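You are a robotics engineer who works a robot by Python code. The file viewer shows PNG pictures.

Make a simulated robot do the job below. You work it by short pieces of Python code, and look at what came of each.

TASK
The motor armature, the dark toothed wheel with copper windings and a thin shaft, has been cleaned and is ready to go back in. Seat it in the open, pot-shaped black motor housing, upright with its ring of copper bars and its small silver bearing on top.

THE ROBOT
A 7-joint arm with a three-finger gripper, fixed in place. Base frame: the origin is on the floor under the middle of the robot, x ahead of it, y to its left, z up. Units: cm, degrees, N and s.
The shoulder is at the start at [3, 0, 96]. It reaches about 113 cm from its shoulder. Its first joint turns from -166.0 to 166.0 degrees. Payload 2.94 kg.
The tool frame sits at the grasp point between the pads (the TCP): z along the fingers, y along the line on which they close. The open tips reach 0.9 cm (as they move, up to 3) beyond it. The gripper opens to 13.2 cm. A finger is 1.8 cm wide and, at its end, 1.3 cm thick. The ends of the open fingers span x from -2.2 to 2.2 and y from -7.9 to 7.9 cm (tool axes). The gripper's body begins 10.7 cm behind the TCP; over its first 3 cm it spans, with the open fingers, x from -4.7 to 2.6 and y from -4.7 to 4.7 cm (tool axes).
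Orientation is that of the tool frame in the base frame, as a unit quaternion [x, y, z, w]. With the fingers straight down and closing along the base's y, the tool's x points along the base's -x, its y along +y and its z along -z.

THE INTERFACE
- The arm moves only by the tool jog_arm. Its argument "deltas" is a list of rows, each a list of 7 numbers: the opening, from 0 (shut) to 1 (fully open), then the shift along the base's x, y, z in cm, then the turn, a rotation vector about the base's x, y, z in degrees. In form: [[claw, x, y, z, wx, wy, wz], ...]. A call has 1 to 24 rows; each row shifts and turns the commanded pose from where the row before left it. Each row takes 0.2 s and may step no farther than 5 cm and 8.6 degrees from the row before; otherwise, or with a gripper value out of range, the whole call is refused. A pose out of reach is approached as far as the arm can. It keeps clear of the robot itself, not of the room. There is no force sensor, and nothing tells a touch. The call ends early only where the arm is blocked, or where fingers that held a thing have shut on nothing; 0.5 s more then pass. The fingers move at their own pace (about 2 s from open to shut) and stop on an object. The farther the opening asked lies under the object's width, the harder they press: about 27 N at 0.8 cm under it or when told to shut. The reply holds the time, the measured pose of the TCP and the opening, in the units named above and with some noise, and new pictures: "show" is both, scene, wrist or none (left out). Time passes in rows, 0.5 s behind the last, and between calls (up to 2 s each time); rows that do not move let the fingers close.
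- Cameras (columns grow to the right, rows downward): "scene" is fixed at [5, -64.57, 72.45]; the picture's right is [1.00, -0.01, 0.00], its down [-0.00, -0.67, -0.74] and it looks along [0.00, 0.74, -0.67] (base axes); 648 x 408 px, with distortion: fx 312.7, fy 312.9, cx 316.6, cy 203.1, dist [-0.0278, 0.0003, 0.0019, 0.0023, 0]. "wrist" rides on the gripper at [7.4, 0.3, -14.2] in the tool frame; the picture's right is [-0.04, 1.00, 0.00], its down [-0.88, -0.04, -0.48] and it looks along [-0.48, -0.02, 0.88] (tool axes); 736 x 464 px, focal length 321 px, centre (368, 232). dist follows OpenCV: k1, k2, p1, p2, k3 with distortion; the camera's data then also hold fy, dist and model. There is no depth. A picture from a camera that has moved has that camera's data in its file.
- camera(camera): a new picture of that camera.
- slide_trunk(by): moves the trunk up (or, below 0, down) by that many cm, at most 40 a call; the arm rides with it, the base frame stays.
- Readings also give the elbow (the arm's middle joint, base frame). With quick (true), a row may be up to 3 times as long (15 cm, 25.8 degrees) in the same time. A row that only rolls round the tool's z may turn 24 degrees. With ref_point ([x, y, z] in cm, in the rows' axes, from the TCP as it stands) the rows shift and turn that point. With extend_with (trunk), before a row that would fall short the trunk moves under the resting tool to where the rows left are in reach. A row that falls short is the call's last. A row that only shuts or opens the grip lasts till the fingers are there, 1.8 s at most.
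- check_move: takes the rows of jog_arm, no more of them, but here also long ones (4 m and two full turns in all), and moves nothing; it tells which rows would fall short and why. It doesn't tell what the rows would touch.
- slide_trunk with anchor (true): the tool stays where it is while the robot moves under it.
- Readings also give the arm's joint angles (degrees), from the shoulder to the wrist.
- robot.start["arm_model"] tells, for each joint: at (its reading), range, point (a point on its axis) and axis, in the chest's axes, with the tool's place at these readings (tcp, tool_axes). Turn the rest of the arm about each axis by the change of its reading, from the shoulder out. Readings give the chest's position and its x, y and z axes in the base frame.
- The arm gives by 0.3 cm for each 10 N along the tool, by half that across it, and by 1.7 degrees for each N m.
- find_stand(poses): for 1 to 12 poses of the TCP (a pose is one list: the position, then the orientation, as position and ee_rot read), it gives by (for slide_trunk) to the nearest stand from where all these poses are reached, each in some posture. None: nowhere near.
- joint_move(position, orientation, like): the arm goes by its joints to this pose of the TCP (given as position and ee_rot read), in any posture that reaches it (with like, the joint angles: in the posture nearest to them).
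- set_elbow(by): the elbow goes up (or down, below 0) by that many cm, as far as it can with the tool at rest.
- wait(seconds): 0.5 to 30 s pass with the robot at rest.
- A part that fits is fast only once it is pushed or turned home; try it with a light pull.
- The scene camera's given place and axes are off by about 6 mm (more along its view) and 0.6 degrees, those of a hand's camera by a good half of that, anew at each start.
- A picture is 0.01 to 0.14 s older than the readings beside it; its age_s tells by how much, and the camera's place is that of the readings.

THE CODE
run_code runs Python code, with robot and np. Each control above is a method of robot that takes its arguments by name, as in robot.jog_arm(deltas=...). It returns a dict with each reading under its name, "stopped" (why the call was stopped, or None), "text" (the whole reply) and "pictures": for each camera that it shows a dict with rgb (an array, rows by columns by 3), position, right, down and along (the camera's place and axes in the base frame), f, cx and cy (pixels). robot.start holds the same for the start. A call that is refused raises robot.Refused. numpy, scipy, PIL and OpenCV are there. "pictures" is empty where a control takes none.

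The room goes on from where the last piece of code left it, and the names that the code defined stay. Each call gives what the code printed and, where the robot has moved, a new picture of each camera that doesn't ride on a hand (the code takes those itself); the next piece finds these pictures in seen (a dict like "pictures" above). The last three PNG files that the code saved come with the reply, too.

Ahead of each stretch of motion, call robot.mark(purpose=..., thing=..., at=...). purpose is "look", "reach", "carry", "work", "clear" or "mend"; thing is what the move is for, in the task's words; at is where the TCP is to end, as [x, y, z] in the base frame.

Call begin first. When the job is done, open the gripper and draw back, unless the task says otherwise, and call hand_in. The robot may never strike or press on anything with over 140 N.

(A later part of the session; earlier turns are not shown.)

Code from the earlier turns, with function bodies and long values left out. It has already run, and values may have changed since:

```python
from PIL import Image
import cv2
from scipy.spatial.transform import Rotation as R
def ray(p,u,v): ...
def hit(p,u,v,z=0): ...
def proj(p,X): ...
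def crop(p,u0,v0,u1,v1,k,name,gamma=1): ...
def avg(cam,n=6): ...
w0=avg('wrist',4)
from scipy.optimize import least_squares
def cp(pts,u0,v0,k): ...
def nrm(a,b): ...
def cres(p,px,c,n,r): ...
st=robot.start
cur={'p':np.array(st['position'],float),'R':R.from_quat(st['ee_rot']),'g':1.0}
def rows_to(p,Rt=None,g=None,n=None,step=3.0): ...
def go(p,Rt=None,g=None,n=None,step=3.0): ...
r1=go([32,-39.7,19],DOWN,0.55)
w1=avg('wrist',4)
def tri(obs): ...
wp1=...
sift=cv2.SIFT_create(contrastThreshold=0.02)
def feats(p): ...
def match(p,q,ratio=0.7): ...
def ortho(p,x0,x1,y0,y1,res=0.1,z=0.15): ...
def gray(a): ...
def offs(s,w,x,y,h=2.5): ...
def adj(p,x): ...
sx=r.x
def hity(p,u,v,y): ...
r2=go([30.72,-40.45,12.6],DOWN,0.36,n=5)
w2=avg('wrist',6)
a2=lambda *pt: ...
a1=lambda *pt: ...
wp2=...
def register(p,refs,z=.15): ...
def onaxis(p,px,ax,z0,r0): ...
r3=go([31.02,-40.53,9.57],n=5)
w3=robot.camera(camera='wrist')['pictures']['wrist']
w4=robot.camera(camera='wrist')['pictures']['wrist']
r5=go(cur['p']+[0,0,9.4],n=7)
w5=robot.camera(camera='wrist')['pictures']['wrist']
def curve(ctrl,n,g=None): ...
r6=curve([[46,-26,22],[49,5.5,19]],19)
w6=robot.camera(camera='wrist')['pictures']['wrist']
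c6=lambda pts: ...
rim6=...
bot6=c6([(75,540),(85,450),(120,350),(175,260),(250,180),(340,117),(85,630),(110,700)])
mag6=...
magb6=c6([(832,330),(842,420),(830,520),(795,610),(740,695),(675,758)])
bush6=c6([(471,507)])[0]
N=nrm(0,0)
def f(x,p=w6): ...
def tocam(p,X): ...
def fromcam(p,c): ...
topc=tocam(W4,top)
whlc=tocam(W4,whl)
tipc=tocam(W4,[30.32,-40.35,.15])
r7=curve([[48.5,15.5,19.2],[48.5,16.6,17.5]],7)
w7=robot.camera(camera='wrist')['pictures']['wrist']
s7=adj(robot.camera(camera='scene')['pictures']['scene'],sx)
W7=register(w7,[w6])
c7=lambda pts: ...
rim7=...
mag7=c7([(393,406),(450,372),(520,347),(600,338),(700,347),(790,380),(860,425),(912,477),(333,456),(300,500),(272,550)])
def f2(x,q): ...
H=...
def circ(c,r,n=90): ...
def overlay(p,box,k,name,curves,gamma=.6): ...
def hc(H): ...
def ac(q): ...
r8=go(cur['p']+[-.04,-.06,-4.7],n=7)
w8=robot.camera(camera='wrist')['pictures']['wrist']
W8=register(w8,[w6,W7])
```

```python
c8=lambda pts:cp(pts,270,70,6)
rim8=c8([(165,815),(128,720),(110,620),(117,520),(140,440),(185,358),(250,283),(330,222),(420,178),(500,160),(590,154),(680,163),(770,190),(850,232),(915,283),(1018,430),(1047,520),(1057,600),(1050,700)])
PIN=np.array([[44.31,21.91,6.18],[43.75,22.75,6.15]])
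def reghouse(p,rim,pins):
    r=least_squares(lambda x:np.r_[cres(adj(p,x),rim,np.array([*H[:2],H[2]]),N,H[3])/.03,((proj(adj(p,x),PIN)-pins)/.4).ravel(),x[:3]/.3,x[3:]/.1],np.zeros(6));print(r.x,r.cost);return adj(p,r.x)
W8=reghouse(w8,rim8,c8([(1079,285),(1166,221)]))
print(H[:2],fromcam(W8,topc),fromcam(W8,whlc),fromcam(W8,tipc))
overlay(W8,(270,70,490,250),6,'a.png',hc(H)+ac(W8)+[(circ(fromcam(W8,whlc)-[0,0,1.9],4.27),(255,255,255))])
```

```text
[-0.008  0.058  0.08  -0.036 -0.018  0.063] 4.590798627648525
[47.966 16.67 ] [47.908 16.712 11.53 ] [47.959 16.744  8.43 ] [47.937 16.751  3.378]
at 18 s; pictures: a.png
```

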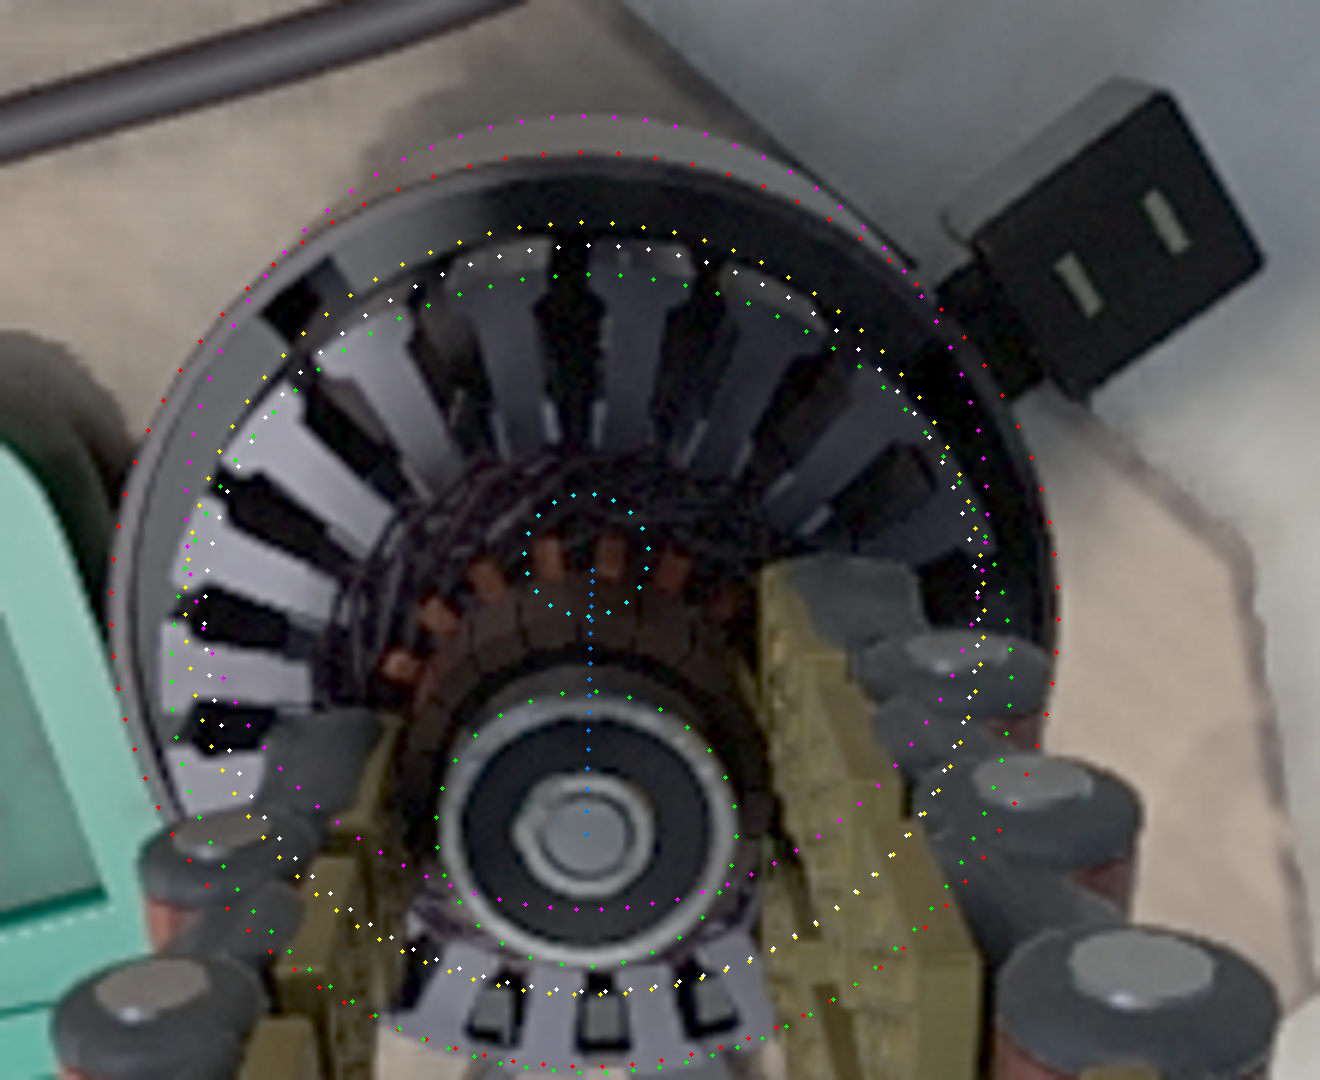

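```python
robot.mark(purpose='carry',thing='motor armature',at=[48.4,16.55,11.1])
r9=go(cur['p']+[.05,-.04,-1.7],n=6)
w9=robot.camera(camera='wrist')['pictures']['wrist'];print(w9['position'],w9['along'])
P9=dict(W8);P9['position']=W8['position']+[.05,-.04,-1.7]
overlay(dict(P9,rgb=w9['rgb']),(270,70,490,250),6,'a.png',hc(H)[:2]+ac(P9)+[(PIN,(255,0,0))])
```

```text
clock: 19.9
position: [48.69, 16.58, 12.07]
ee_rot: [0.001, 1.0, -0.002, 0.0]
grip_width: 3.38
joint angles: [-19.8, 107.5, -3.9, 73.3, 5.4, 3.0, 14.3]
elbow: [42.29, 14.17, 80.22]
joints allow a turn about the tool's z of: [160.0, -200.0]
trunk travel left (down, up): [-2.3, 51.7]
chest position: [0.04, 0.63, 95.96]
chest axes: [[1.0, -0.0001, -0.0006], [0.0001, 1.0, -0.007], [0.0006, 0.007, 1.0]]
[41.23 17.   26.2 ] [ 0.477 -0.022 -0.879]
at 20 s; pictures: scene, a.png
```

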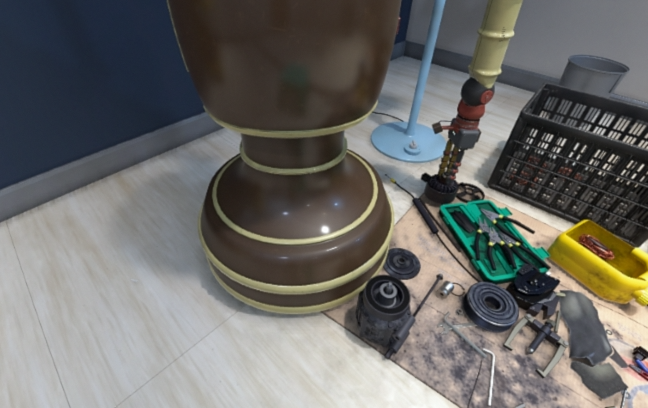

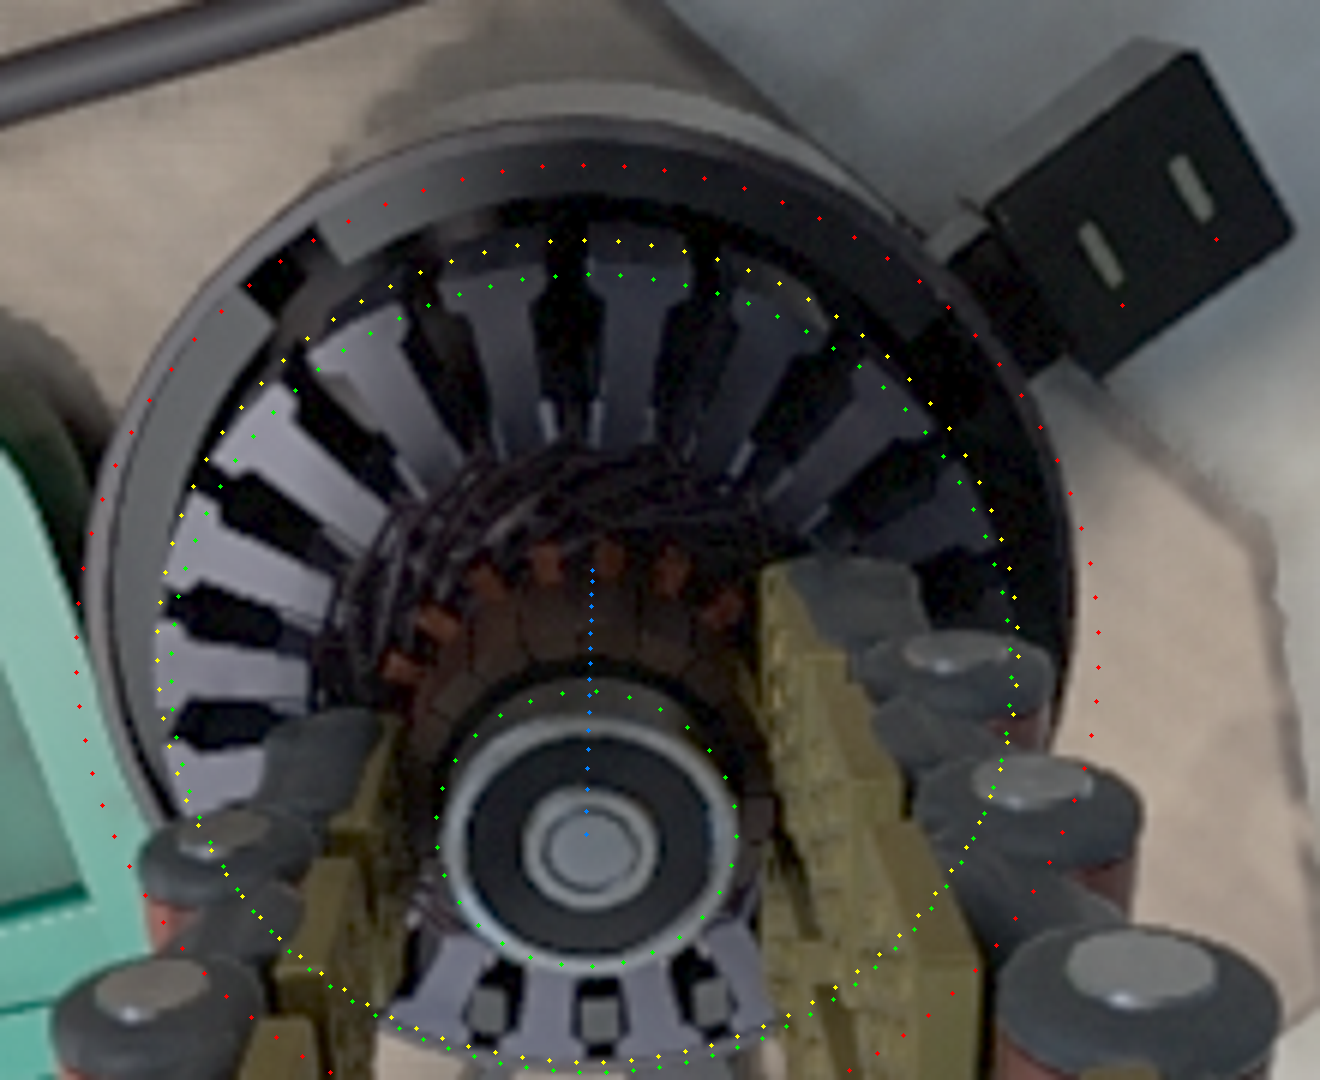

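```python
def g8(p): return cv2.createCLAHE(3,(6,6)).apply((255*(cv2.cvtColor(p['rgb'],cv2.COLOR_RGB2GRAY)/255.)**.6).astype(np.uint8))
def klt(p,q,mask,n=300,win=15,qual=.01):
    a,b=g8(p),g8(q);P=cv2.goodFeaturesToTrack(a,n,qual,4,mask=mask)
    Q,st_,_=cv2.calcOpticalFlowPyrLK(a,b,P,None,winSize=(win,win),maxLevel=2)
    P2,_,_=cv2.calcOpticalFlowPyrLK(b,a,Q,None,winSize=(win,win),maxLevel=2)
    ok=(st_[:,0]==1)&(np.linalg.norm(P2-P,axis=2)[:,0]<.2);return P[ok,0],Q[ok,0]
crop(w9,0,0,736,464,2,'w.png',.7)
crop(w9,270,70,490,250,6,'b.png',.5)
s9=adj(robot.camera(camera='scene')['pictures']['scene'],sx)
crop(s9,410,140,490,220,12,'s.png',0.6)
```

```text
at 20 s; pictures: w.png, b.png, s.png
```

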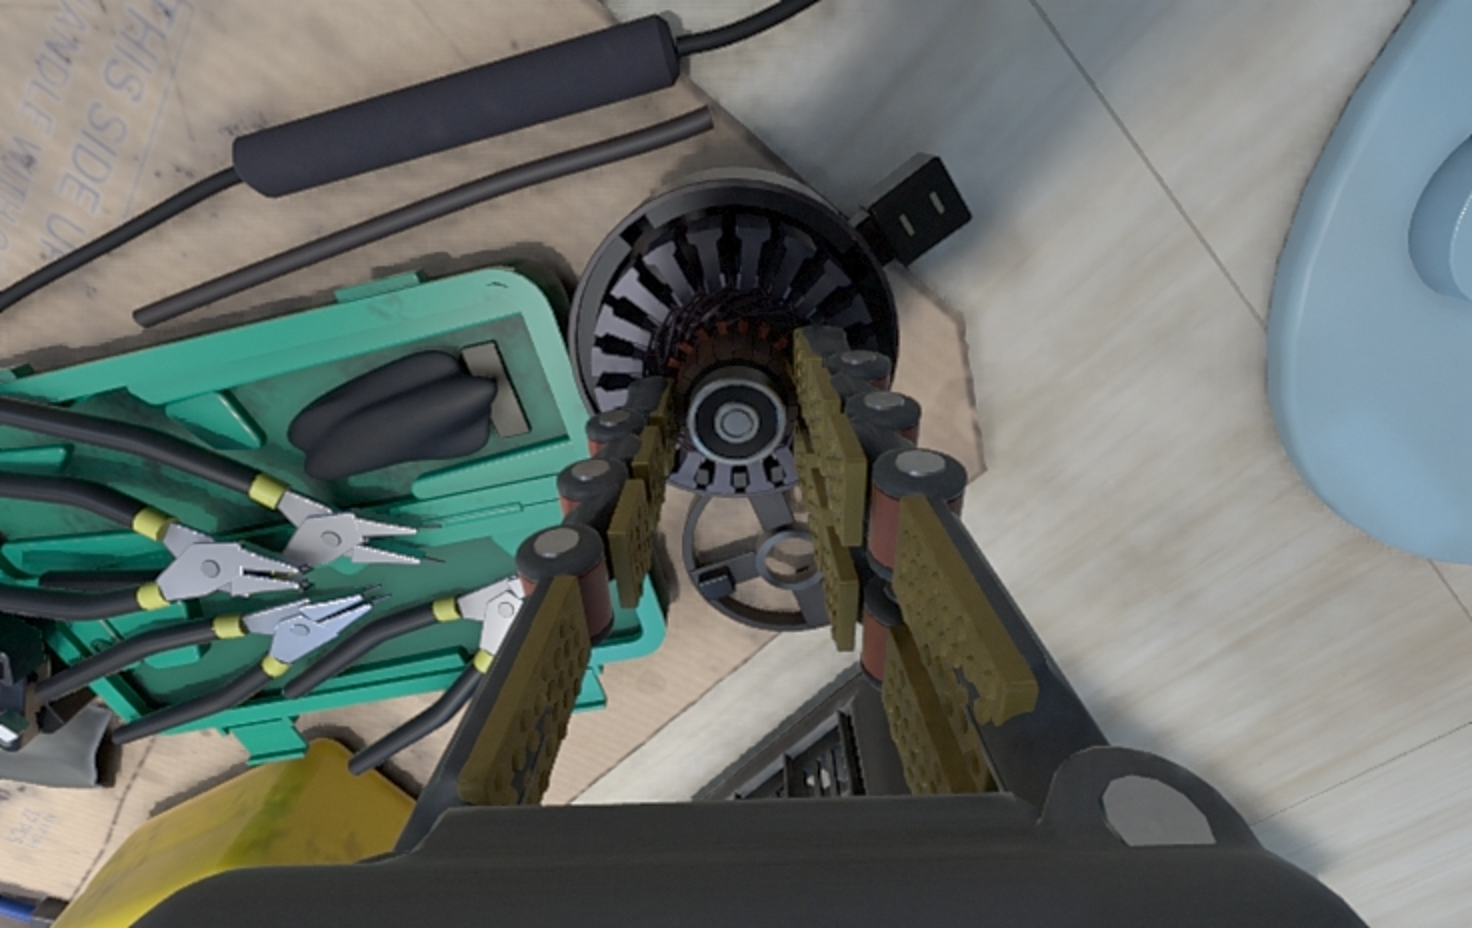

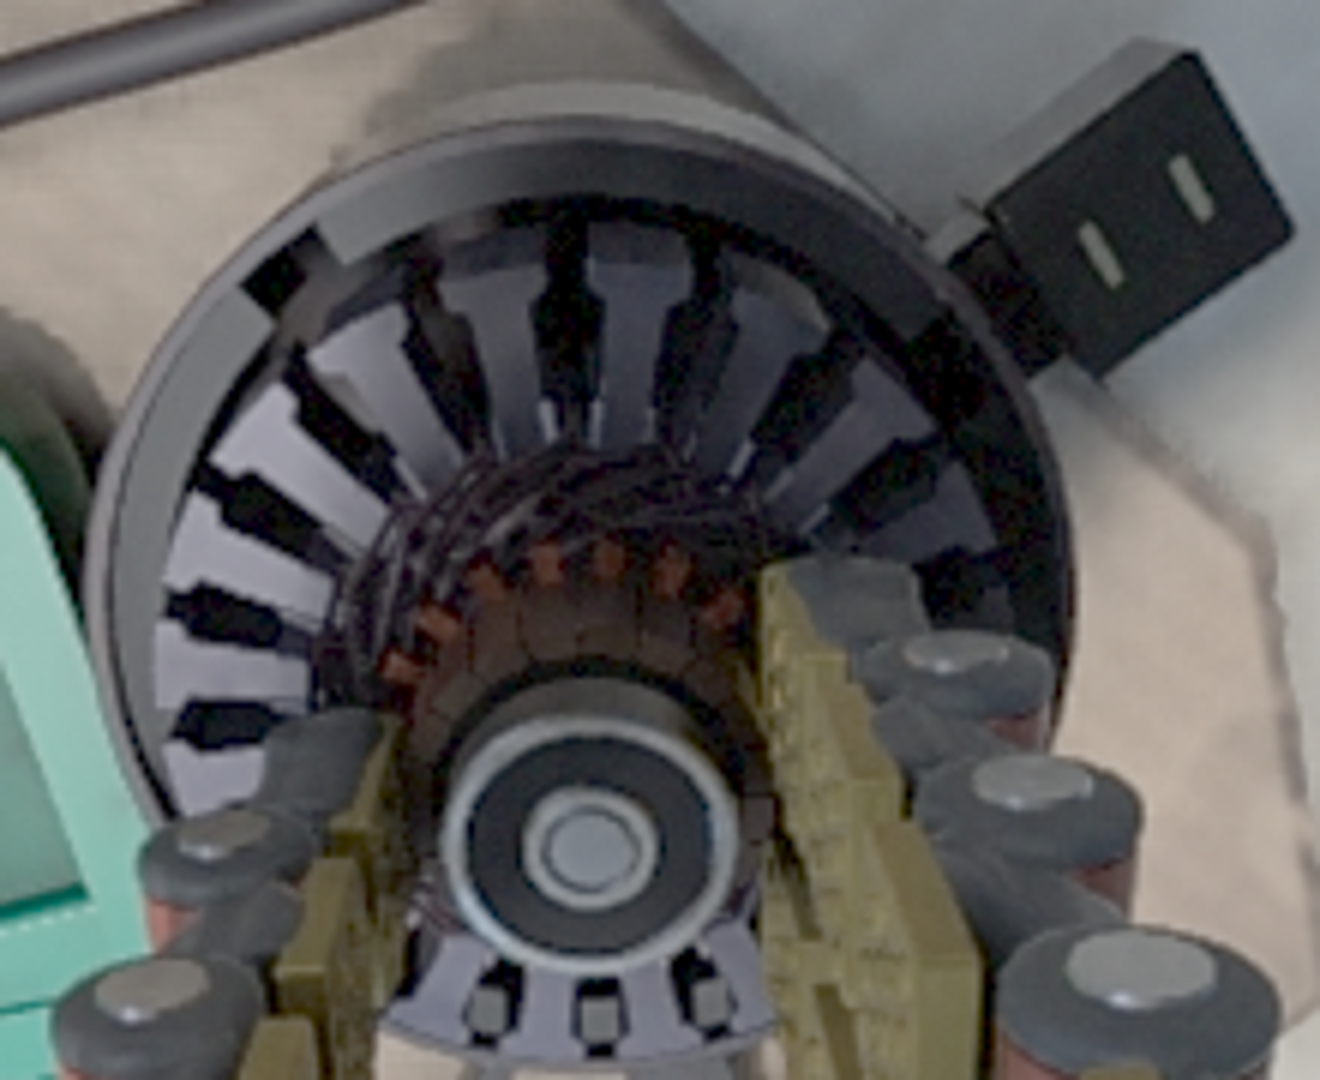

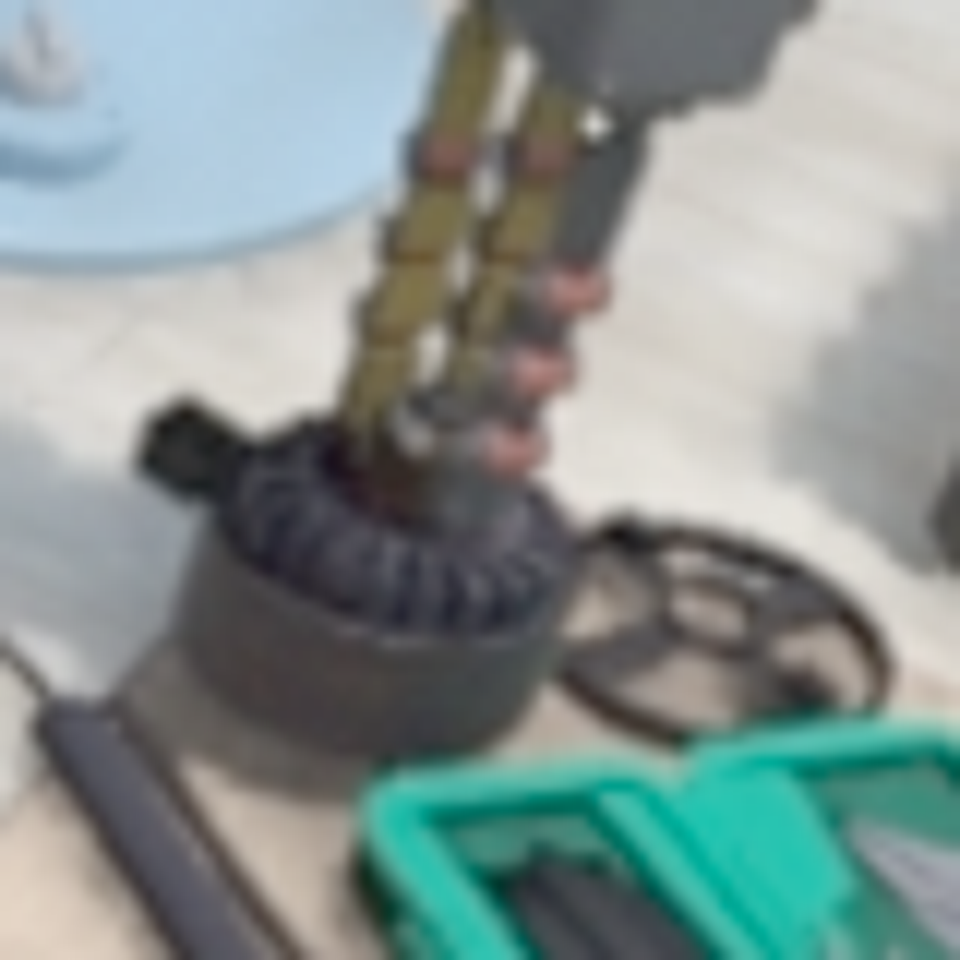

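```python
from scipy.sparse import lil_matrix
def handmask(open_):
    m=np.full((464,736),255,np.uint8);m[365:]=0
    if open_: cv2.fillPoly(m,[np.array([(165,464),(185,270),(270,180),(315,180),(315,464)]),np.array([(400,464),(400,150),(490,150),(570,230),(600,464)])],0)
    else: cv2.fillPoly(m,[np.array([(190,464),(250,260),(280,190),(275,150),(310,90),(370,75),(470,68),(495,105),(460,150),(470,215),(560,380),(560,464)])],0)
    return m
def tracks(ps,masks):
    F=[sift.detectAndCompute(g8(p),m) for p,m in zip(ps,masks)];out=[]
    for i in range(len(ps)):
        for j in range(i+1,len(ps)):
            mm=cv2.BFMatcher().knnMatch(F[i][1],F[j][1],k=2)
            L=[(np.array(F[i][0][a.queryIdx].pt)-.25,np.array(F[j][0][a.trainIdx].pt)-.25) for a,b in mm if a.distance<.75*b.distance and F[i][0][a.queryIdx].size<8]
            K=[]
            for a,b in L:
                X,e=tri([(ps[i],a),(ps[j],b)])
                if e[0]<.3 and np.linalg.norm(hit(ps[i],*a,1.5)-hit(ps[j],*b,1.5))<3: K.append((a,b))
            if len(K)>10: out.append((i,j,np.array([k[0] for k in K]),np.array([k[1] for k in K])))
    return out
def dirs(p,U):
    d=np.outer((U[:,0]-p['cx'])/p['f'],p['right'])+np.outer((U[:,1]-p['cy'])/p['f'],p['down'])+p['along'];return d/np.linalg.norm(d,axis=1)[:,None]
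def orth(p):
    q=dict(p);M=np.stack([p['right'],p['down'],p['along']],1);u,s,vt=np.linalg.svd(M);M=u@vt
    q['right'],q['down'],q['along']=M.T;return q
def BA(ps,T,prior):
    n=len(ps)
    def cams(x): return [adj(adj(p,np.r_[0,0,0,x[-3:]]),x[6*i:6*i+6]) for i,p in enumerate(ps)]
    def res(x):
        C=cams(x);o=[]
        for i,j,A,B in T:
            t=C[j]['position']-C[i]['position'];t=t/np.linalg.norm(t);a=dirs(C[i],A);b=dirs(C[j],B)
            na=np.cross(t,a);nb=np.cross(t,b);e=(na*b).sum(1)/np.sqrt((na**2).sum(1)+(nb**2).sum(1))*321/.2
            o.append(np.sign(e)*np.sqrt(4*np.log1p(e**2/4)))
        for i in range(n): o+= [(C[i]['position']-prior[i])/.07,x[6*i+3:6*i+6]/.12]
        return np.concatenate(o+[x[-3:]/.35])
    r=least_squares(res,np.zeros(6*n+3));print('mount',r.x[-3:],r.cost,len(r.fun));print(r.x[:-3].reshape(n,6));return cams(r.x)
def campos(r): return np.array(r['position'])+R.from_quat(r['ee_rot']).apply([7.4,.3,-14.2])
PA=[orth(p) for p in(w0,w1,w2,w3,w5)];prA=[(p['position']+campos(r))/2 for p,r in zip(PA,(st,r1,r2,r3,r5))]
m0=handmask(True);m0[160:,480:]=0;m0[200:,:250]=0
mA=handmask(True);mA[70:260,290:445]=0
TA=tracks(PA,[m0,mA,mA,mA,mA]);print([(i,j,len(a)) for i,j,a,b in TA])
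CA=BA(PA,TA,prA)
PB=[orth(p) for p in(w6,w7,w8,w9)];prB=[(p['position']+campos(r))/2 for p,r in zip(PB,(r6,r7,r8,r9))]
mB=handmask(False)
TB=tracks(PB,[mB]*4);print([(i,j,len(a)) for i,j,a,b in TB])
CB=BA(PB,TB,prB)
for c in CA+CB: print(c['position'],c['along'])
def plane(C,T,pairs):
    X=np.array([tri([(C[i],a),(C[j],b)])[0] for i,j,A,B in T if (i,j) in pairs for a,b in zip(A,B)]);X=X[np.abs(X[:,2]-.2)<.6];c=X.mean(0)
    r=least_squares(lambda x:(X[:,2]-x[0]-(X[:,:2]-c[:2])@x[1:])/.06,[.1,0,0],loss='cauchy');print(len(X),c,r.x[0],np.degrees(r.x[1:]))
plane(CA,TA,[(0,1),(0,2),(0,3)]);plane(CA,TA,[(1,3),(3,4)]);plane(CB,TB,[(0,1),(0,2),(0,3)])
```

```text
[(0, 1, 159), (0, 2, 101), (0, 3, 72), (0, 4, 144), (1, 2, 297), (1, 3, 206), (1, 4, 593), (2, 3, 315), (2, 4, 269), (3, 4, 171)]
mount [-0.084 -0.111  0.01 ] 817.7398898867407 2360
[[ 0.034 -0.09  -0.024 -0.     0.013 -0.028]
 [ 0.124 -0.033  0.005  0.037 -0.008  0.019]
 [-0.17  -0.038  0.003 -0.076  0.034 -0.022]
 [ 0.128  0.045  0.023  0.017 -0.005  0.016]
 [-0.063 -0.056  0.057  0.013 -0.048  0.015]]
[(0, 1, 198), (0, 2, 125), (0, 3, 112), (1, 2, 312), (1, 3, 249), (2, 3, 432)]
mount [ 0.152 -0.18   0.115] 872.081906615257 1455
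[[-0.098 -0.045  0.034 -0.004 -0.034 -0.015]
 [ 0.181 -0.026  0.101  0.003 -0.052  0.044]
 [ 0.029 -0.123  0.152  0.128  0.247 -0.03 ]
 [-0.092  0.016 -0.026 -0.109 -0.181  0.015]]
[ 39.794 -34.66   43.316] [ 0.476 -0.023 -0.879]
[ 24.414 -39.313  33.195] [ 0.477 -0.021 -0.878]
[ 23.06  -40.008  26.733] [ 0.475 -0.019 -0.88 ]
[ 23.528 -40.165  23.803] [ 0.475 -0.02  -0.88 ]
[ 23.447 -40.246  33.257] [ 0.475 -0.02  -0.88 ]
[41.542  5.945 33.124] [ 0.476 -0.018 -0.879]
[41.011 16.954 31.811] [ 0.474 -0.019 -0.88 ]
[41.029 16.897 27.092] [ 0.472 -0.017 -0.882]
[41.138 17.016 26.174] [ 0.483 -0.02  -0.876]
330 [ 44.104 -36.11    0.309] 0.3187477889645739 [1.051 0.176]
335 [ 38.648 -34.806   0.305] 0.3320800385726098 [0.448 0.028]
384 [43.554 -1.427  0.329] 0.34158536594019057 [-0.044 -0.038]
at 20 s; pictures: none, as the robot has not moved
```

```python
i,j,A,B=TB[-1]
im=cv2.resize(w9['rgb'],None,fx=2,fy=2,interpolation=cv2.INTER_CUBIC)
for a,b in zip(A,B):
    cv2.circle(im,tuple((a*2).round().astype(int).tolist()),2,(255,0,0),-1);cv2.line(im,tuple((a*2).round().astype(int).tolist()),tuple((b*2).round().astype(int).tolist()),(255,255,0),1)
Image.fromarray(im).save('w.png')
a=g8(w8);b=g8(w9)
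Image.fromarray(np.stack([a,b,b],2)[100:260,285:450]).resize((165*7,160*7),Image.BICUBIC).save('d.png')
```

```text
at 20 s; pictures: w.png, d.png
```

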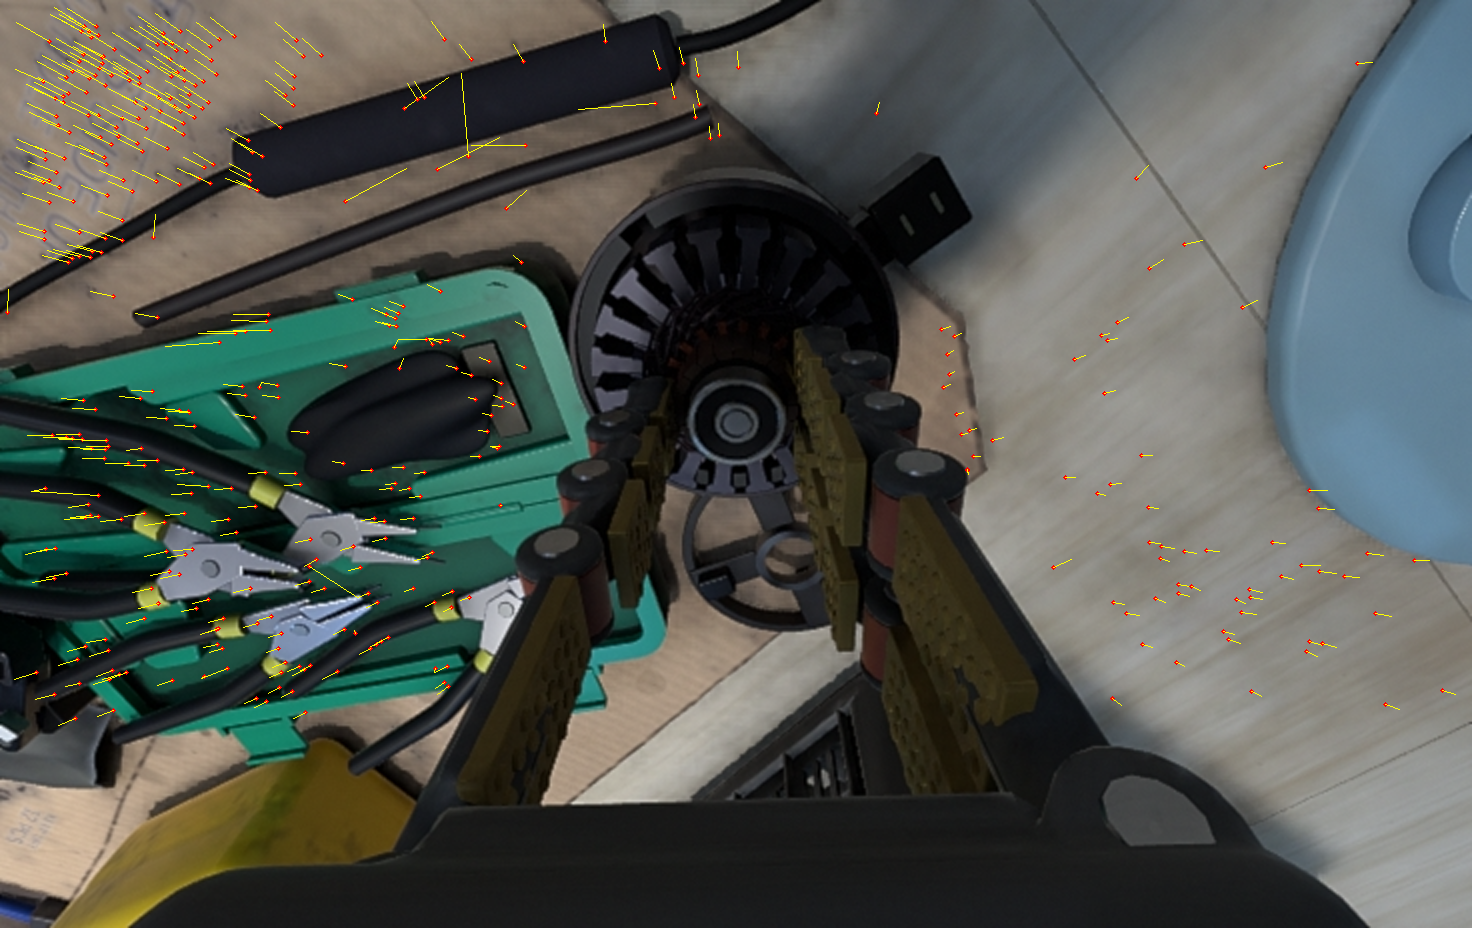

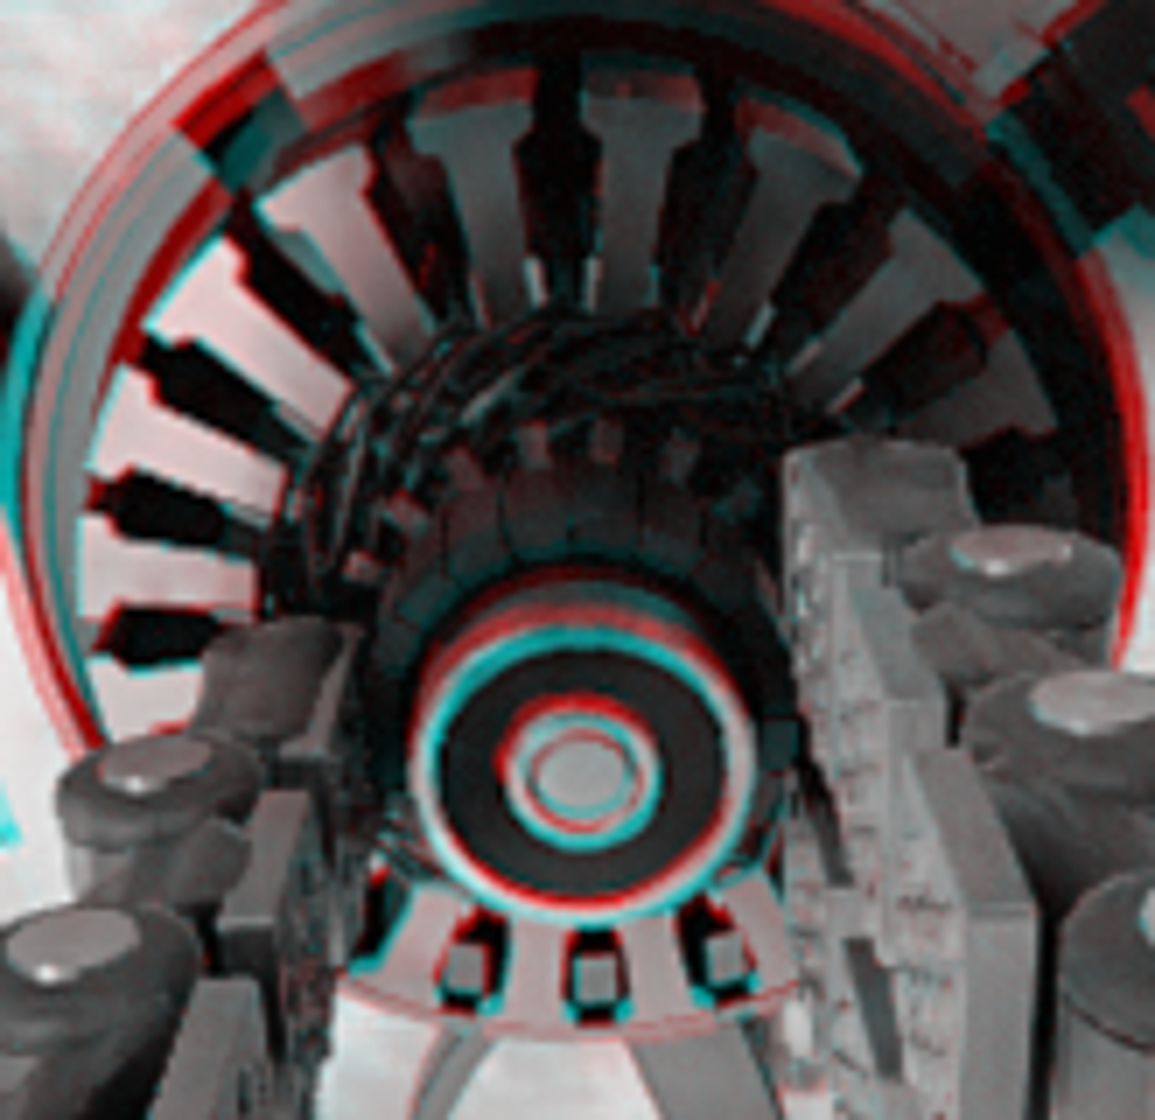

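```python
def BA(ps,T,prior,rs=.15):
    n=len(ps)
    def cams(x): return [adj(adj(p,np.r_[0,0,0,x[-3:]]),x[6*i:6*i+6]) for i,p in enumerate(ps)]
    def res(x,c):
        C=cams(x);o=[]
        for i,j,A,B in T:
            t=C[j]['position']-C[i]['position'];t=t/np.linalg.norm(t);a=dirs(C[i],A);b=dirs(C[j],B)
            na=np.cross(t,a);nb=np.cross(t,b);e=(na*b).sum(1)/np.sqrt((na**2).sum(1)+(nb**2).sum(1))*321/.2
            o.append(np.sign(e)*np.sqrt(c*np.log1p(e**2/c)))
        for i in range(n): o+= [(C[i]['position']-prior[i])/.07,x[6*i+3:6*i+6]/rs]
        return np.concatenate(o+[x[-3:]/.35])
    x=np.zeros(6*n+3)
    for c in(100,16,4): r=least_squares(res,x,args=(c,));x=r.x
    print('mount',r.x[-3:],r.cost,len(r.fun));print(r.x[:-3].reshape(n,6));k=0
    for i,j,A,B in T: print((i,j),np.median(np.abs(r.fun[k:k+len(A)])).round(2),end=' ');k+=len(A)
    print();return cams(r.x)
def clean(T,P):
    out=[]
    for i,j,A,B in T:
        ok=np.array([min(np.linalg.norm(proj(P[j],hit(P[i],*a,z))[0]-b) for z in np.arange(0,4,.5))<4.5 for a,b in zip(A,B)]);out.append((i,j,A[ok],B[ok]))
    return out
TA2=clean(TA,CA);TB2=clean(TB,CB)
C=BA(PA+PB,TA2+[(i+5,j+5,A,B) for i,j,A,B in TB2],prA+prB);CA,CB=C[:5],C[5:]
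for c in C: print(c['position'],c['along'])
plane(CA,TA2,[(0,1),(0,2),(0,3)]);plane(CA,TA2,[(1,3),(3,4)]);plane(CB,TB2,[(0,1),(0,2),(0,3)])
from scipy.ndimage import map_coordinates
def edges(p,pts,cen,w=1.6):
    g=p['rgb'].astype(float);out=[]
    for q in pts:
        n=q-cen;n/=np.linalg.norm(n);tg=np.array([-n[1],n[0]]);s=np.arange(-w,w+.01,.05);G=0
        for ch in range(3):
            f_=lambda ss:np.mean([map_coordinates(g[...,ch],[q[1]+ss*n[1]+k*tg[1],q[0]+ss*n[0]+k*tg[0]],order=3,prefilter=False) for k in(-2,-1,0,1,2)],0)
            G=G+(f_(s+.4)-f_(s-.4))**2
        k=np.argmax(G);out.append(q+n*(s[k] if 0<k<len(s)-1 else 0))
    return np.array(out)
rim9=c8([(148,828),(105,730),(86,620),(91,520),(116,425),(160,338),(225,258),(310,190),(410,142),(500,120),(590,114),(690,123),(780,150),(865,197),(1035,395),(1065,490),(1077,590),(1068,690)])
RIM=[edges(p,r_,proj(p,[*H[:2],H[2]])[0]) for p,r_ in zip(CB,(rim6,rim7,rim8,rim9))]
PINS=[c6([(1101,207),(1191,147)]),c7([(1090,394),(1172,334)]),c8([(1079,285),(1166,221)]),c8([(1102,255),(1193,188)])]
def cent(p,q,h=7):
    u,v=np.round(q).astype(int);g=p['rgb'][v-h:v+h+1,u-h:u+h+1].astype(float).mean(2);Y,X=np.mgrid[-h:h+1,-h:h+1];g=np.clip(g-np.median(g)-10,0,None)*(X**2+Y**2<=h*h+1)
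    return np.array([u+(g*X).sum()/g.sum(),v+(g*Y).sum()/g.sum()])
PINS=[np.array([cent(p,q) for q in Q]) for p,Q in zip(CB,PINS)]
for k in(0,1): print(tri([(p,Q[k]) for p,Q in zip(CB,PINS)]))
r=least_squares(lambda x:np.concatenate([cres(p,e,x[:3],N,x[3]) for p,e in zip(CB[:3],RIM)]),[48,16.7,6.8,5.2],loss='soft_l1',f_scale=.02);HR=r.x;print(HR,r.fun.std())
for p,e in zip(CB,RIM):
    r=least_squares(lambda x:cres(p,e,x,N,HR[3]),HR[:3],loss='soft_l1',f_scale=.02);r2=least_squares(lambda x:cres(p,e,np.r_[x,HR[2]],N,HR[3]),HR[:2],loss='soft_l1',f_scale=.02);print(r.x,r2.x,r.fun.std())
r=least_squares(lambda x:cres(CB[0],RIM[0],x[:3],nrm(*x[3:]),HR[3]),[*HR[:3],0,0],loss='soft_l1',f_scale=.02);print('tilt',r.x)
for z in(2.2,2.4,2.6,2.8): print(hit(CB[0],*bush6,z))
```

```text
mount [ 0.102 -0.09   0.167] 1289.4108590947055 3686
[[ 0.027 -0.091 -0.017 -0.006  0.02  -0.028]
 [ 0.124 -0.043  0.004  0.032 -0.008  0.019]
 [-0.166 -0.032  0.002 -0.082  0.041 -0.022]
 [ 0.119  0.06   0.017  0.017 -0.028  0.017]
 [-0.052 -0.068  0.058  0.006 -0.036  0.015]
 [-0.105 -0.045  0.047 -0.032 -0.08  -0.019]
 [ 0.146 -0.003  0.093 -0.015 -0.121  0.05 ]
 [-0.075 -0.077  0.094  0.046  0.028 -0.03 ]
 [ 0.055 -0.054  0.027  0.054  0.169  0.029]]
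(0, 1) 0.27 (0, 2) 0.41 (0, 3) 0.35 (0, 4) 0.35 (1, 2) 0.32 (1, 3) 0.42 (1, 4) 0.36 (2, 3) 0.39 (2, 4) 0.37 (3, 4) 0.47 (5, 6) 0.39 (5, 7) 0.45 (5, 8) 0.38 (6, 7) 0.49 (6, 8) 0.58 (7, 8) 0.4 
[ 39.787 -34.661  43.323] [ 0.475 -0.019 -0.88 ]
[ 24.414 -39.323  33.194] [ 0.477 -0.016 -0.879]
[ 23.064 -40.002  26.732] [ 0.474 -0.015 -0.88 ]
[ 23.519 -40.15   23.797] [ 0.475 -0.015 -0.88 ]
[ 23.458 -40.258  33.258] [ 0.474 -0.016 -0.88 ]
[41.535  5.945 33.137] [ 0.475 -0.019 -0.88 ]
[40.976 16.977 31.803] [ 0.474 -0.019 -0.881]
[40.925 16.943 27.034] [ 0.474 -0.018 -0.88 ]
[41.285 16.946 26.227] [ 0.476 -0.018 -0.879]
330 [ 44.079 -35.963   0.319] 0.32832466958329054 [1.045 0.36 ]
332 [ 38.666 -34.712   0.323] 0.35246049207879404 [0.503 0.214]
384 [43.586 -1.442  0.259] 0.26742853797386285 [-0.124 -0.082]
(array([44.24, 21.84,  6.37]), [0.0, 0.01, 0.01, 0.01])
(array([43.67, 22.66,  6.35]), [0.01, 0.01, 0.01, 0.01])
[47.893 16.615  6.9    5.151] 0.030274710378478332
[47.893 16.617  6.895] [47.892 16.614] 0.040918023683790584
[47.885 16.628  6.922] [47.886 16.628] 0.013576405557884624
[47.898 16.607  6.918] [47.899 16.607] 0.01665343705227474
[47.9   16.61   6.917] [47.901 16.61 ] 0.018530365834705492
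tilt [47.877 16.605  6.97  -0.003  0.017]
[48.037 16.861  2.2  ]
[47.995 16.79   2.4  ]
[47.953 16.72   2.6  ]
[47.911 16.649  2.8  ]
at 20 s; pictures: none, as the robot has not moved
```

```python
def ringfit(p,c,r0,w=1.3,angs=None,n=N):
    t=np.radians(np.arange(0,360,10) if angs is None else angs);x=np.r_[c[:2],r0]
    for it in range(2):
        P=proj(p,np.stack([x[0]+x[2]*np.cos(t),x[1]+x[2]*np.sin(t),0*t+c[2]],1));E=edges(p,P,proj(p,[x[0],x[1],c[2]])[0],w)
        x=least_squares(lambda x:cres(p,E,np.r_[x[:2],c[2]],n,x[2]),x,loss='soft_l1',f_scale=.02).x
    return x,E
Es=[]
for p in CA[1:4]:
    x1,E1=ringfit(p,np.array([30.4,-40.27,8.3]),1.10);x2,E2=ringfit(p,np.r_[x1[:2],8.3],.62);x3,E3=ringfit(p,np.r_[x1[:2],8.3],1.32);print(x1,x2,x3);Es.append((E1,E2,E3))
r=least_squares(lambda x:np.concatenate([cres(p,E[k],x[:3],N,x[3+k]+(-1,1,1)[k]*x[6]*(p['position'][2]-8)/20) for p,E in zip(CA[1:4],Es) for k in range(3)]),[30.4,-40.3,8.3,1.1,.6,1.3,0]);print('bearing',r.x)
# wheel top plane by ortho alignment
def orth_img(p,c,z,h=4.8,res=.03): return gray(ortho(p,c[0]-h,c[0]+h-1e-6,c[1]-h+1e-6,c[1]+h,res,z))
for p in CA[1:4]:
    pass
def tangs(p,c,z,a0=None):
    res=.02;h=2.6;im=ortho(p,c[0]-h,c[0]+h-1e-6,c[1]-h+1e-6,c[1]+h,res,z).astype(float);m=np.clip(im[...,0]-im[...,2]-18,0,None)
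    from scipy import ndimage as ndi
    L,n=ndi.label(m>6);out=[]
    for k in range(1,n+1):
        ar=(L==k).sum()
        if 100<ar<700:
            v,u=ndi.center_of_mass(m*(L==k));out.append([c[0]-h+u*res,c[1]+h-v*res,z])
    return np.array(out)
Es2=[]
for p,px in((CA[1],wp1),(CA[2],wp2)):
    E=edges(p,px,proj(p,[30.4,-40.3,5.2])[0],1.2);Es2.append(E)
    print('wheel',least_squares(lambda x:cres(p,E,np.r_[x[:2],5.2],N,x[2]),[30,-40,4],loss='soft_l1',f_scale=.02).x)
ims=[ortho(p,25.4,35.4-1e-6,-45.3+1e-6,-35.3,.02,5.4) for p in CA[1:4]]
Image.fromarray((255*(np.hstack(ims)/255.)**.6).astype(np.uint8)).save('o.png')
```

```text
[ 30.457 -40.331   1.098] [ 30.462 -40.324   0.586] [ 30.464 -40.323   1.289]
[ 30.44  -40.293   1.088] [ 30.486 -40.318   0.579] [ 30.49  -40.318   1.285]
[ 30.436 -40.287   1.081] [ 30.446 -40.292   0.616] [ 30.452 -40.292   1.32 ]
bearing [ 30.458 -40.309   8.307   1.06    0.626   1.33   -0.034]
wheel [ 30.481 -40.316   4.329]
wheel [ 30.52  -40.322   4.268]
at 20 s; pictures: o.png
```

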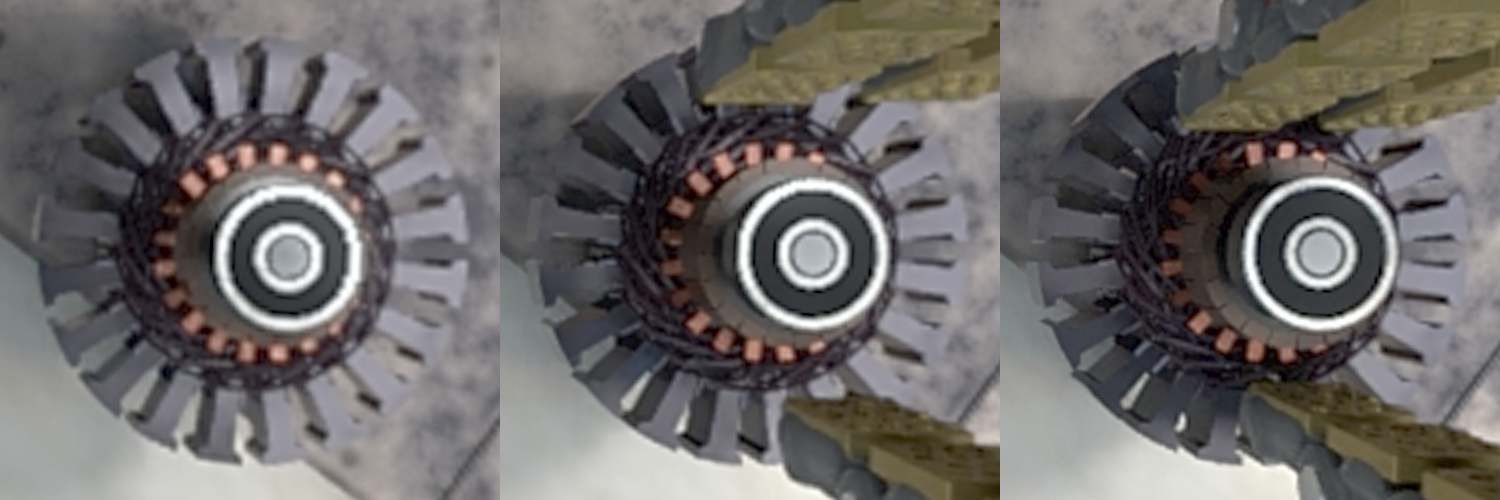

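```python
C3=CA[3];AX=np.array([30.455,-40.30]);ZT,ZW,ZP=8.31,5.3,.3
def ascam(rgbp): return dict(C3,rgb=rgbp['rgb'])
def bearing_px(p,init):
    q=ascam(p);c=hit(q,*init,ZT);x1,_=ringfit(q,c,1.08);x2,_=ringfit(q,np.r_[x1[:2],ZT],.6);return proj(q,np.r_[(x1[:2]+x2[:2])/2,ZT])[0],x1[2],x2[2]
# tooth outline model: edge points of the wheel's top taken from the standing picture
def g0(p): return np.sqrt(p['rgb'].astype(np.float32).mean(2))
def patch(p,q,pt,h=6,s=4):
    a=cv2.getRectSubPix(g0(p),(2*h+1,2*h+1),tuple(map(float,pt)));b=cv2.getRectSubPix(g0(q),(2*(h+s)+1,)*2,tuple(map(float,pt)))
    k=10;a=cv2.resize(a,None,fx=k,fy=k,interpolation=cv2.INTER_CUBIC);b=cv2.resize(b,None,fx=k,fy=k,interpolation=cv2.INTER_CUBIC)
    _,v,_,l=cv2.minMaxLoc(cv2.matchTemplate(b,a,cv2.TM_CCOEFF_NORMED));return np.array(l)/k-s,v
WP=c8([(215,725),(215,615),(250,500),(325,405),(432,325),(570,300),(702,308),(830,365),(915,465),(495,990),(600,1000),(705,985),(570,430)])
TP=c8([(400,666),(435,612),(485,577),(548,555),(612,555),(673,570)])
for nm,p in[('3',w3),('4',w4),('5',w5),('6',w6),('7',w7),('8',w8)]: print(nm,bearing_px(p,(367.5,208.5) if nm!='3' else (369,208.5)))
print('9',bearing_px(w9,(368,211)))
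for nm,p,q in[('3-4',w3,w4),('4-5',w4,w5),('4-8',w4,w8),('8-9',w8,w9)]:
    print(nm)
    print(np.array([np.r_[patch(p,q,pt)] for pt in WP]).T.round(2))
    print(np.array([np.r_[patch(p,q,pt,5,3)] for pt in TP]).T.round(2))
```

```text
3 (array([368.878, 208.772]), np.float64(1.1295302801864904), np.float64(0.5743418736202677))
4 (array([367.267, 208.863]), np.float64(1.1282835661046893), np.float64(0.5724301612423992))
5 (array([367.268, 208.858]), np.float64(1.128777310232376), np.float64(0.5728828925303031))
6 (array([367.192, 208.862]), np.float64(1.1279740337697655), np.float64(0.5759373595747351))
7 (array([367.144, 208.867]), np.float64(1.126818927983504), np.float64(0.5791574756800388))
8 (array([367.127, 208.853]), np.float64(1.1266049078378588), np.float64(0.5784462390178211))
9 (array([367.727, 211.176]), np.float64(1.1072096027670968), np.float64(0.5684958028158988))
3-4
[[-0.6  -0.7  -0.7  -0.3  -0.8  -4.   -1.1  -0.9   0.7  -0.8  -0.9  -0.8
  -0.9 ]
 [-0.5  -0.1  -0.1   0.    0.3  -4.    0.2   0.3   1.7   0.3   0.1  -0.1
   0.2 ]
 [ 0.85  0.96  0.95  0.69  0.97  0.61  0.98  0.95  0.7   0.98  0.96  0.97
   0.8 ]]
[[-1.3  -1.2  -1.3  -1.   -1.1  -1.  ]
 [-0.1   0.4   0.2   0.1   0.    0.  ]
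 [ 0.89  0.87  0.84  0.94  0.88  0.92]]
4-5
[[ 0.1   0.   -0.2  -0.7  -0.3  -1.6  -4.    4.    3.1  -0.1   0.   -0.1
   0.  ]
 [-0.1   0.1   0.   -0.2  -0.4   0.2  -4.    0.3   4.   -0.4  -0.3   0.
   0.2 ]
 [ 0.99  0.99  0.93  0.86  0.86  0.54  0.25  0.55  0.8   0.81  0.78  0.94
   0.96]]
[[ 0.    0.    0.    0.    0.    0.  ]
 [ 0.1  -0.1   0.    0.    0.    0.  ]
 [ 0.99  0.96  0.99  1.    0.98  0.95]]
4-8
[[-0.6   0.7   3.9  -1.    4.    4.    0.4  -0.3  -1.2  -0.1   0.1   0.1
   0.  ]
 [-0.3  -0.5   0.7  -4.    2.2  -0.5  -0.4   2.9   3.3  -0.4   0.1  -1.
   0.  ]
 [ 0.82  0.86  0.76  0.71  0.22  0.41  0.64  0.26  0.53  0.78  0.72  0.84
   0.76]]
[[ 0.    0.1   0.1   0.1  -0.1   0.  ]
 [-0.1  -0.1  -0.2   0.1   0.    0.1 ]
 [ 0.94  0.93  0.95  0.95  0.94  0.84]]
8-9
[[-1.2  -1.   -1.1  -1.2  -0.9  -0.3   0.1   0.4   0.1  -0.9  -0.4  -0.1
  -0.3 ]
 [-0.6  -0.3  -0.2  -0.3  -0.1   0.2  -0.3  -0.3  -0.3  -0.6   0.6  -0.6
   0.1 ]
 [ 0.99  0.98  0.98  0.97  0.9   0.93  0.82  0.91  0.79  0.88  0.8   0.78
   0.94]]
[[-0.2  -0.2  -0.2  -0.4  -0.3   0.  ]
 [ 0.5   0.9   0.9   0.9   0.5   0.1 ]
 [ 0.94  0.84  0.9   0.88  0.83  0.9 ]]
at 20 s; pictures: none, as the robot has not moved
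```

```python
top8=hit(C3,367.127,208.853,ZT);whl8=np.r_[AX+[0,-.05],ZW];tip8=whl8+(np.array([0,(whl8-top8)[1],ZW-ZT]))*(ZW-ZP)/(ZT-ZW)
print(top8,whl8,tip8)
mv=lambda c,X:fromcam(c,tocam(C3,X))
print('w8 rel. to axis',[mv(CB[2],X)-[*HR[:2],0] for X in(top8,whl8,tip8)])
XW=np.array([hit(C3,*q,ZW) for q in WP]);XT=np.array([hit(C3,*q,6.3) for q in TP]);PIV=np.r_[AX,7.0]
def armpose(p,init=(368,211),use=(0,1,2,3,4,5,6,7,8,12)):
    b=bearing_px(p,init)[0];dw=[patch(w8,p,q) for q in WP];dt=[patch(w8,p,q,5,3) for q in TP]
    ok=[i for i in use if dw[i][1]>.75];okt=[i for i in range(6) if dt[i][1]>.75]
    T=lambda x,X:R.from_rotvec(x[3:],degrees=True).apply(X-PIV)+PIV+x[:3]
    def res(x): return np.r_[(proj(C3,T(x,top8))[0]-b)/.08,((proj(C3,T(x,XW[ok]))-WP[ok]-[dw[i][0] for i in ok])/.2).ravel(),((proj(C3,T(x,XT[okt]))-TP[okt]-[dt[i][0] for i in okt])/.25).ravel(),x[0]/.03]
    r=least_squares(res,np.zeros(6),loss='soft_l1');print('pose',r.x,r.cost,len(ok),len(okt),np.sqrt(np.diag(np.linalg.inv(r.jac.T@r.jac))))
    return [T(r.x,X) for X in(top8,whl8,tip8)]
A9=armpose(w9)
print('w9 rel. to axis',[mv(CB[3],X)-[*HR[:2],0] for X in A9])
print('hole',ringfit(CB[0],np.r_[HR[:2],2.89],.42)[0],'bush',ringfit(CB[0],np.r_[HR[:2],2.89],.78)[0],'shaft',ringfit(C3,np.r_[AX,8.31],.39,.9)[0])
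crop(w6,470,115,505,150,24,'h.png',.6)
```

```text
[ 30.496 -40.412   8.31 ] [ 30.455 -40.35    5.3  ] [ 30.455 -40.248   0.3  ]
w8 rel. to axis [array([-0.017,  0.017, 11.536]), array([-0.063,  0.069,  8.526]), array([-0.071,  0.155,  3.526])]
pose [ 0.034  0.002  0.053 -1.072  3.49  -0.237] 9.530774759512491 10 6 [0.011 0.003 0.033 0.157 0.26  0.106]
w9 rel. to axis [array([ 0.494,  0.053, 10.796]), array([0.273, 0.05 , 7.794]), array([-0.028,  0.046,  2.802])]
hole [47.903 16.615  0.448] bush [47.908 16.614  0.757] shaft [ 30.442 -40.291   0.393]
at 20 s; pictures: h.png
```

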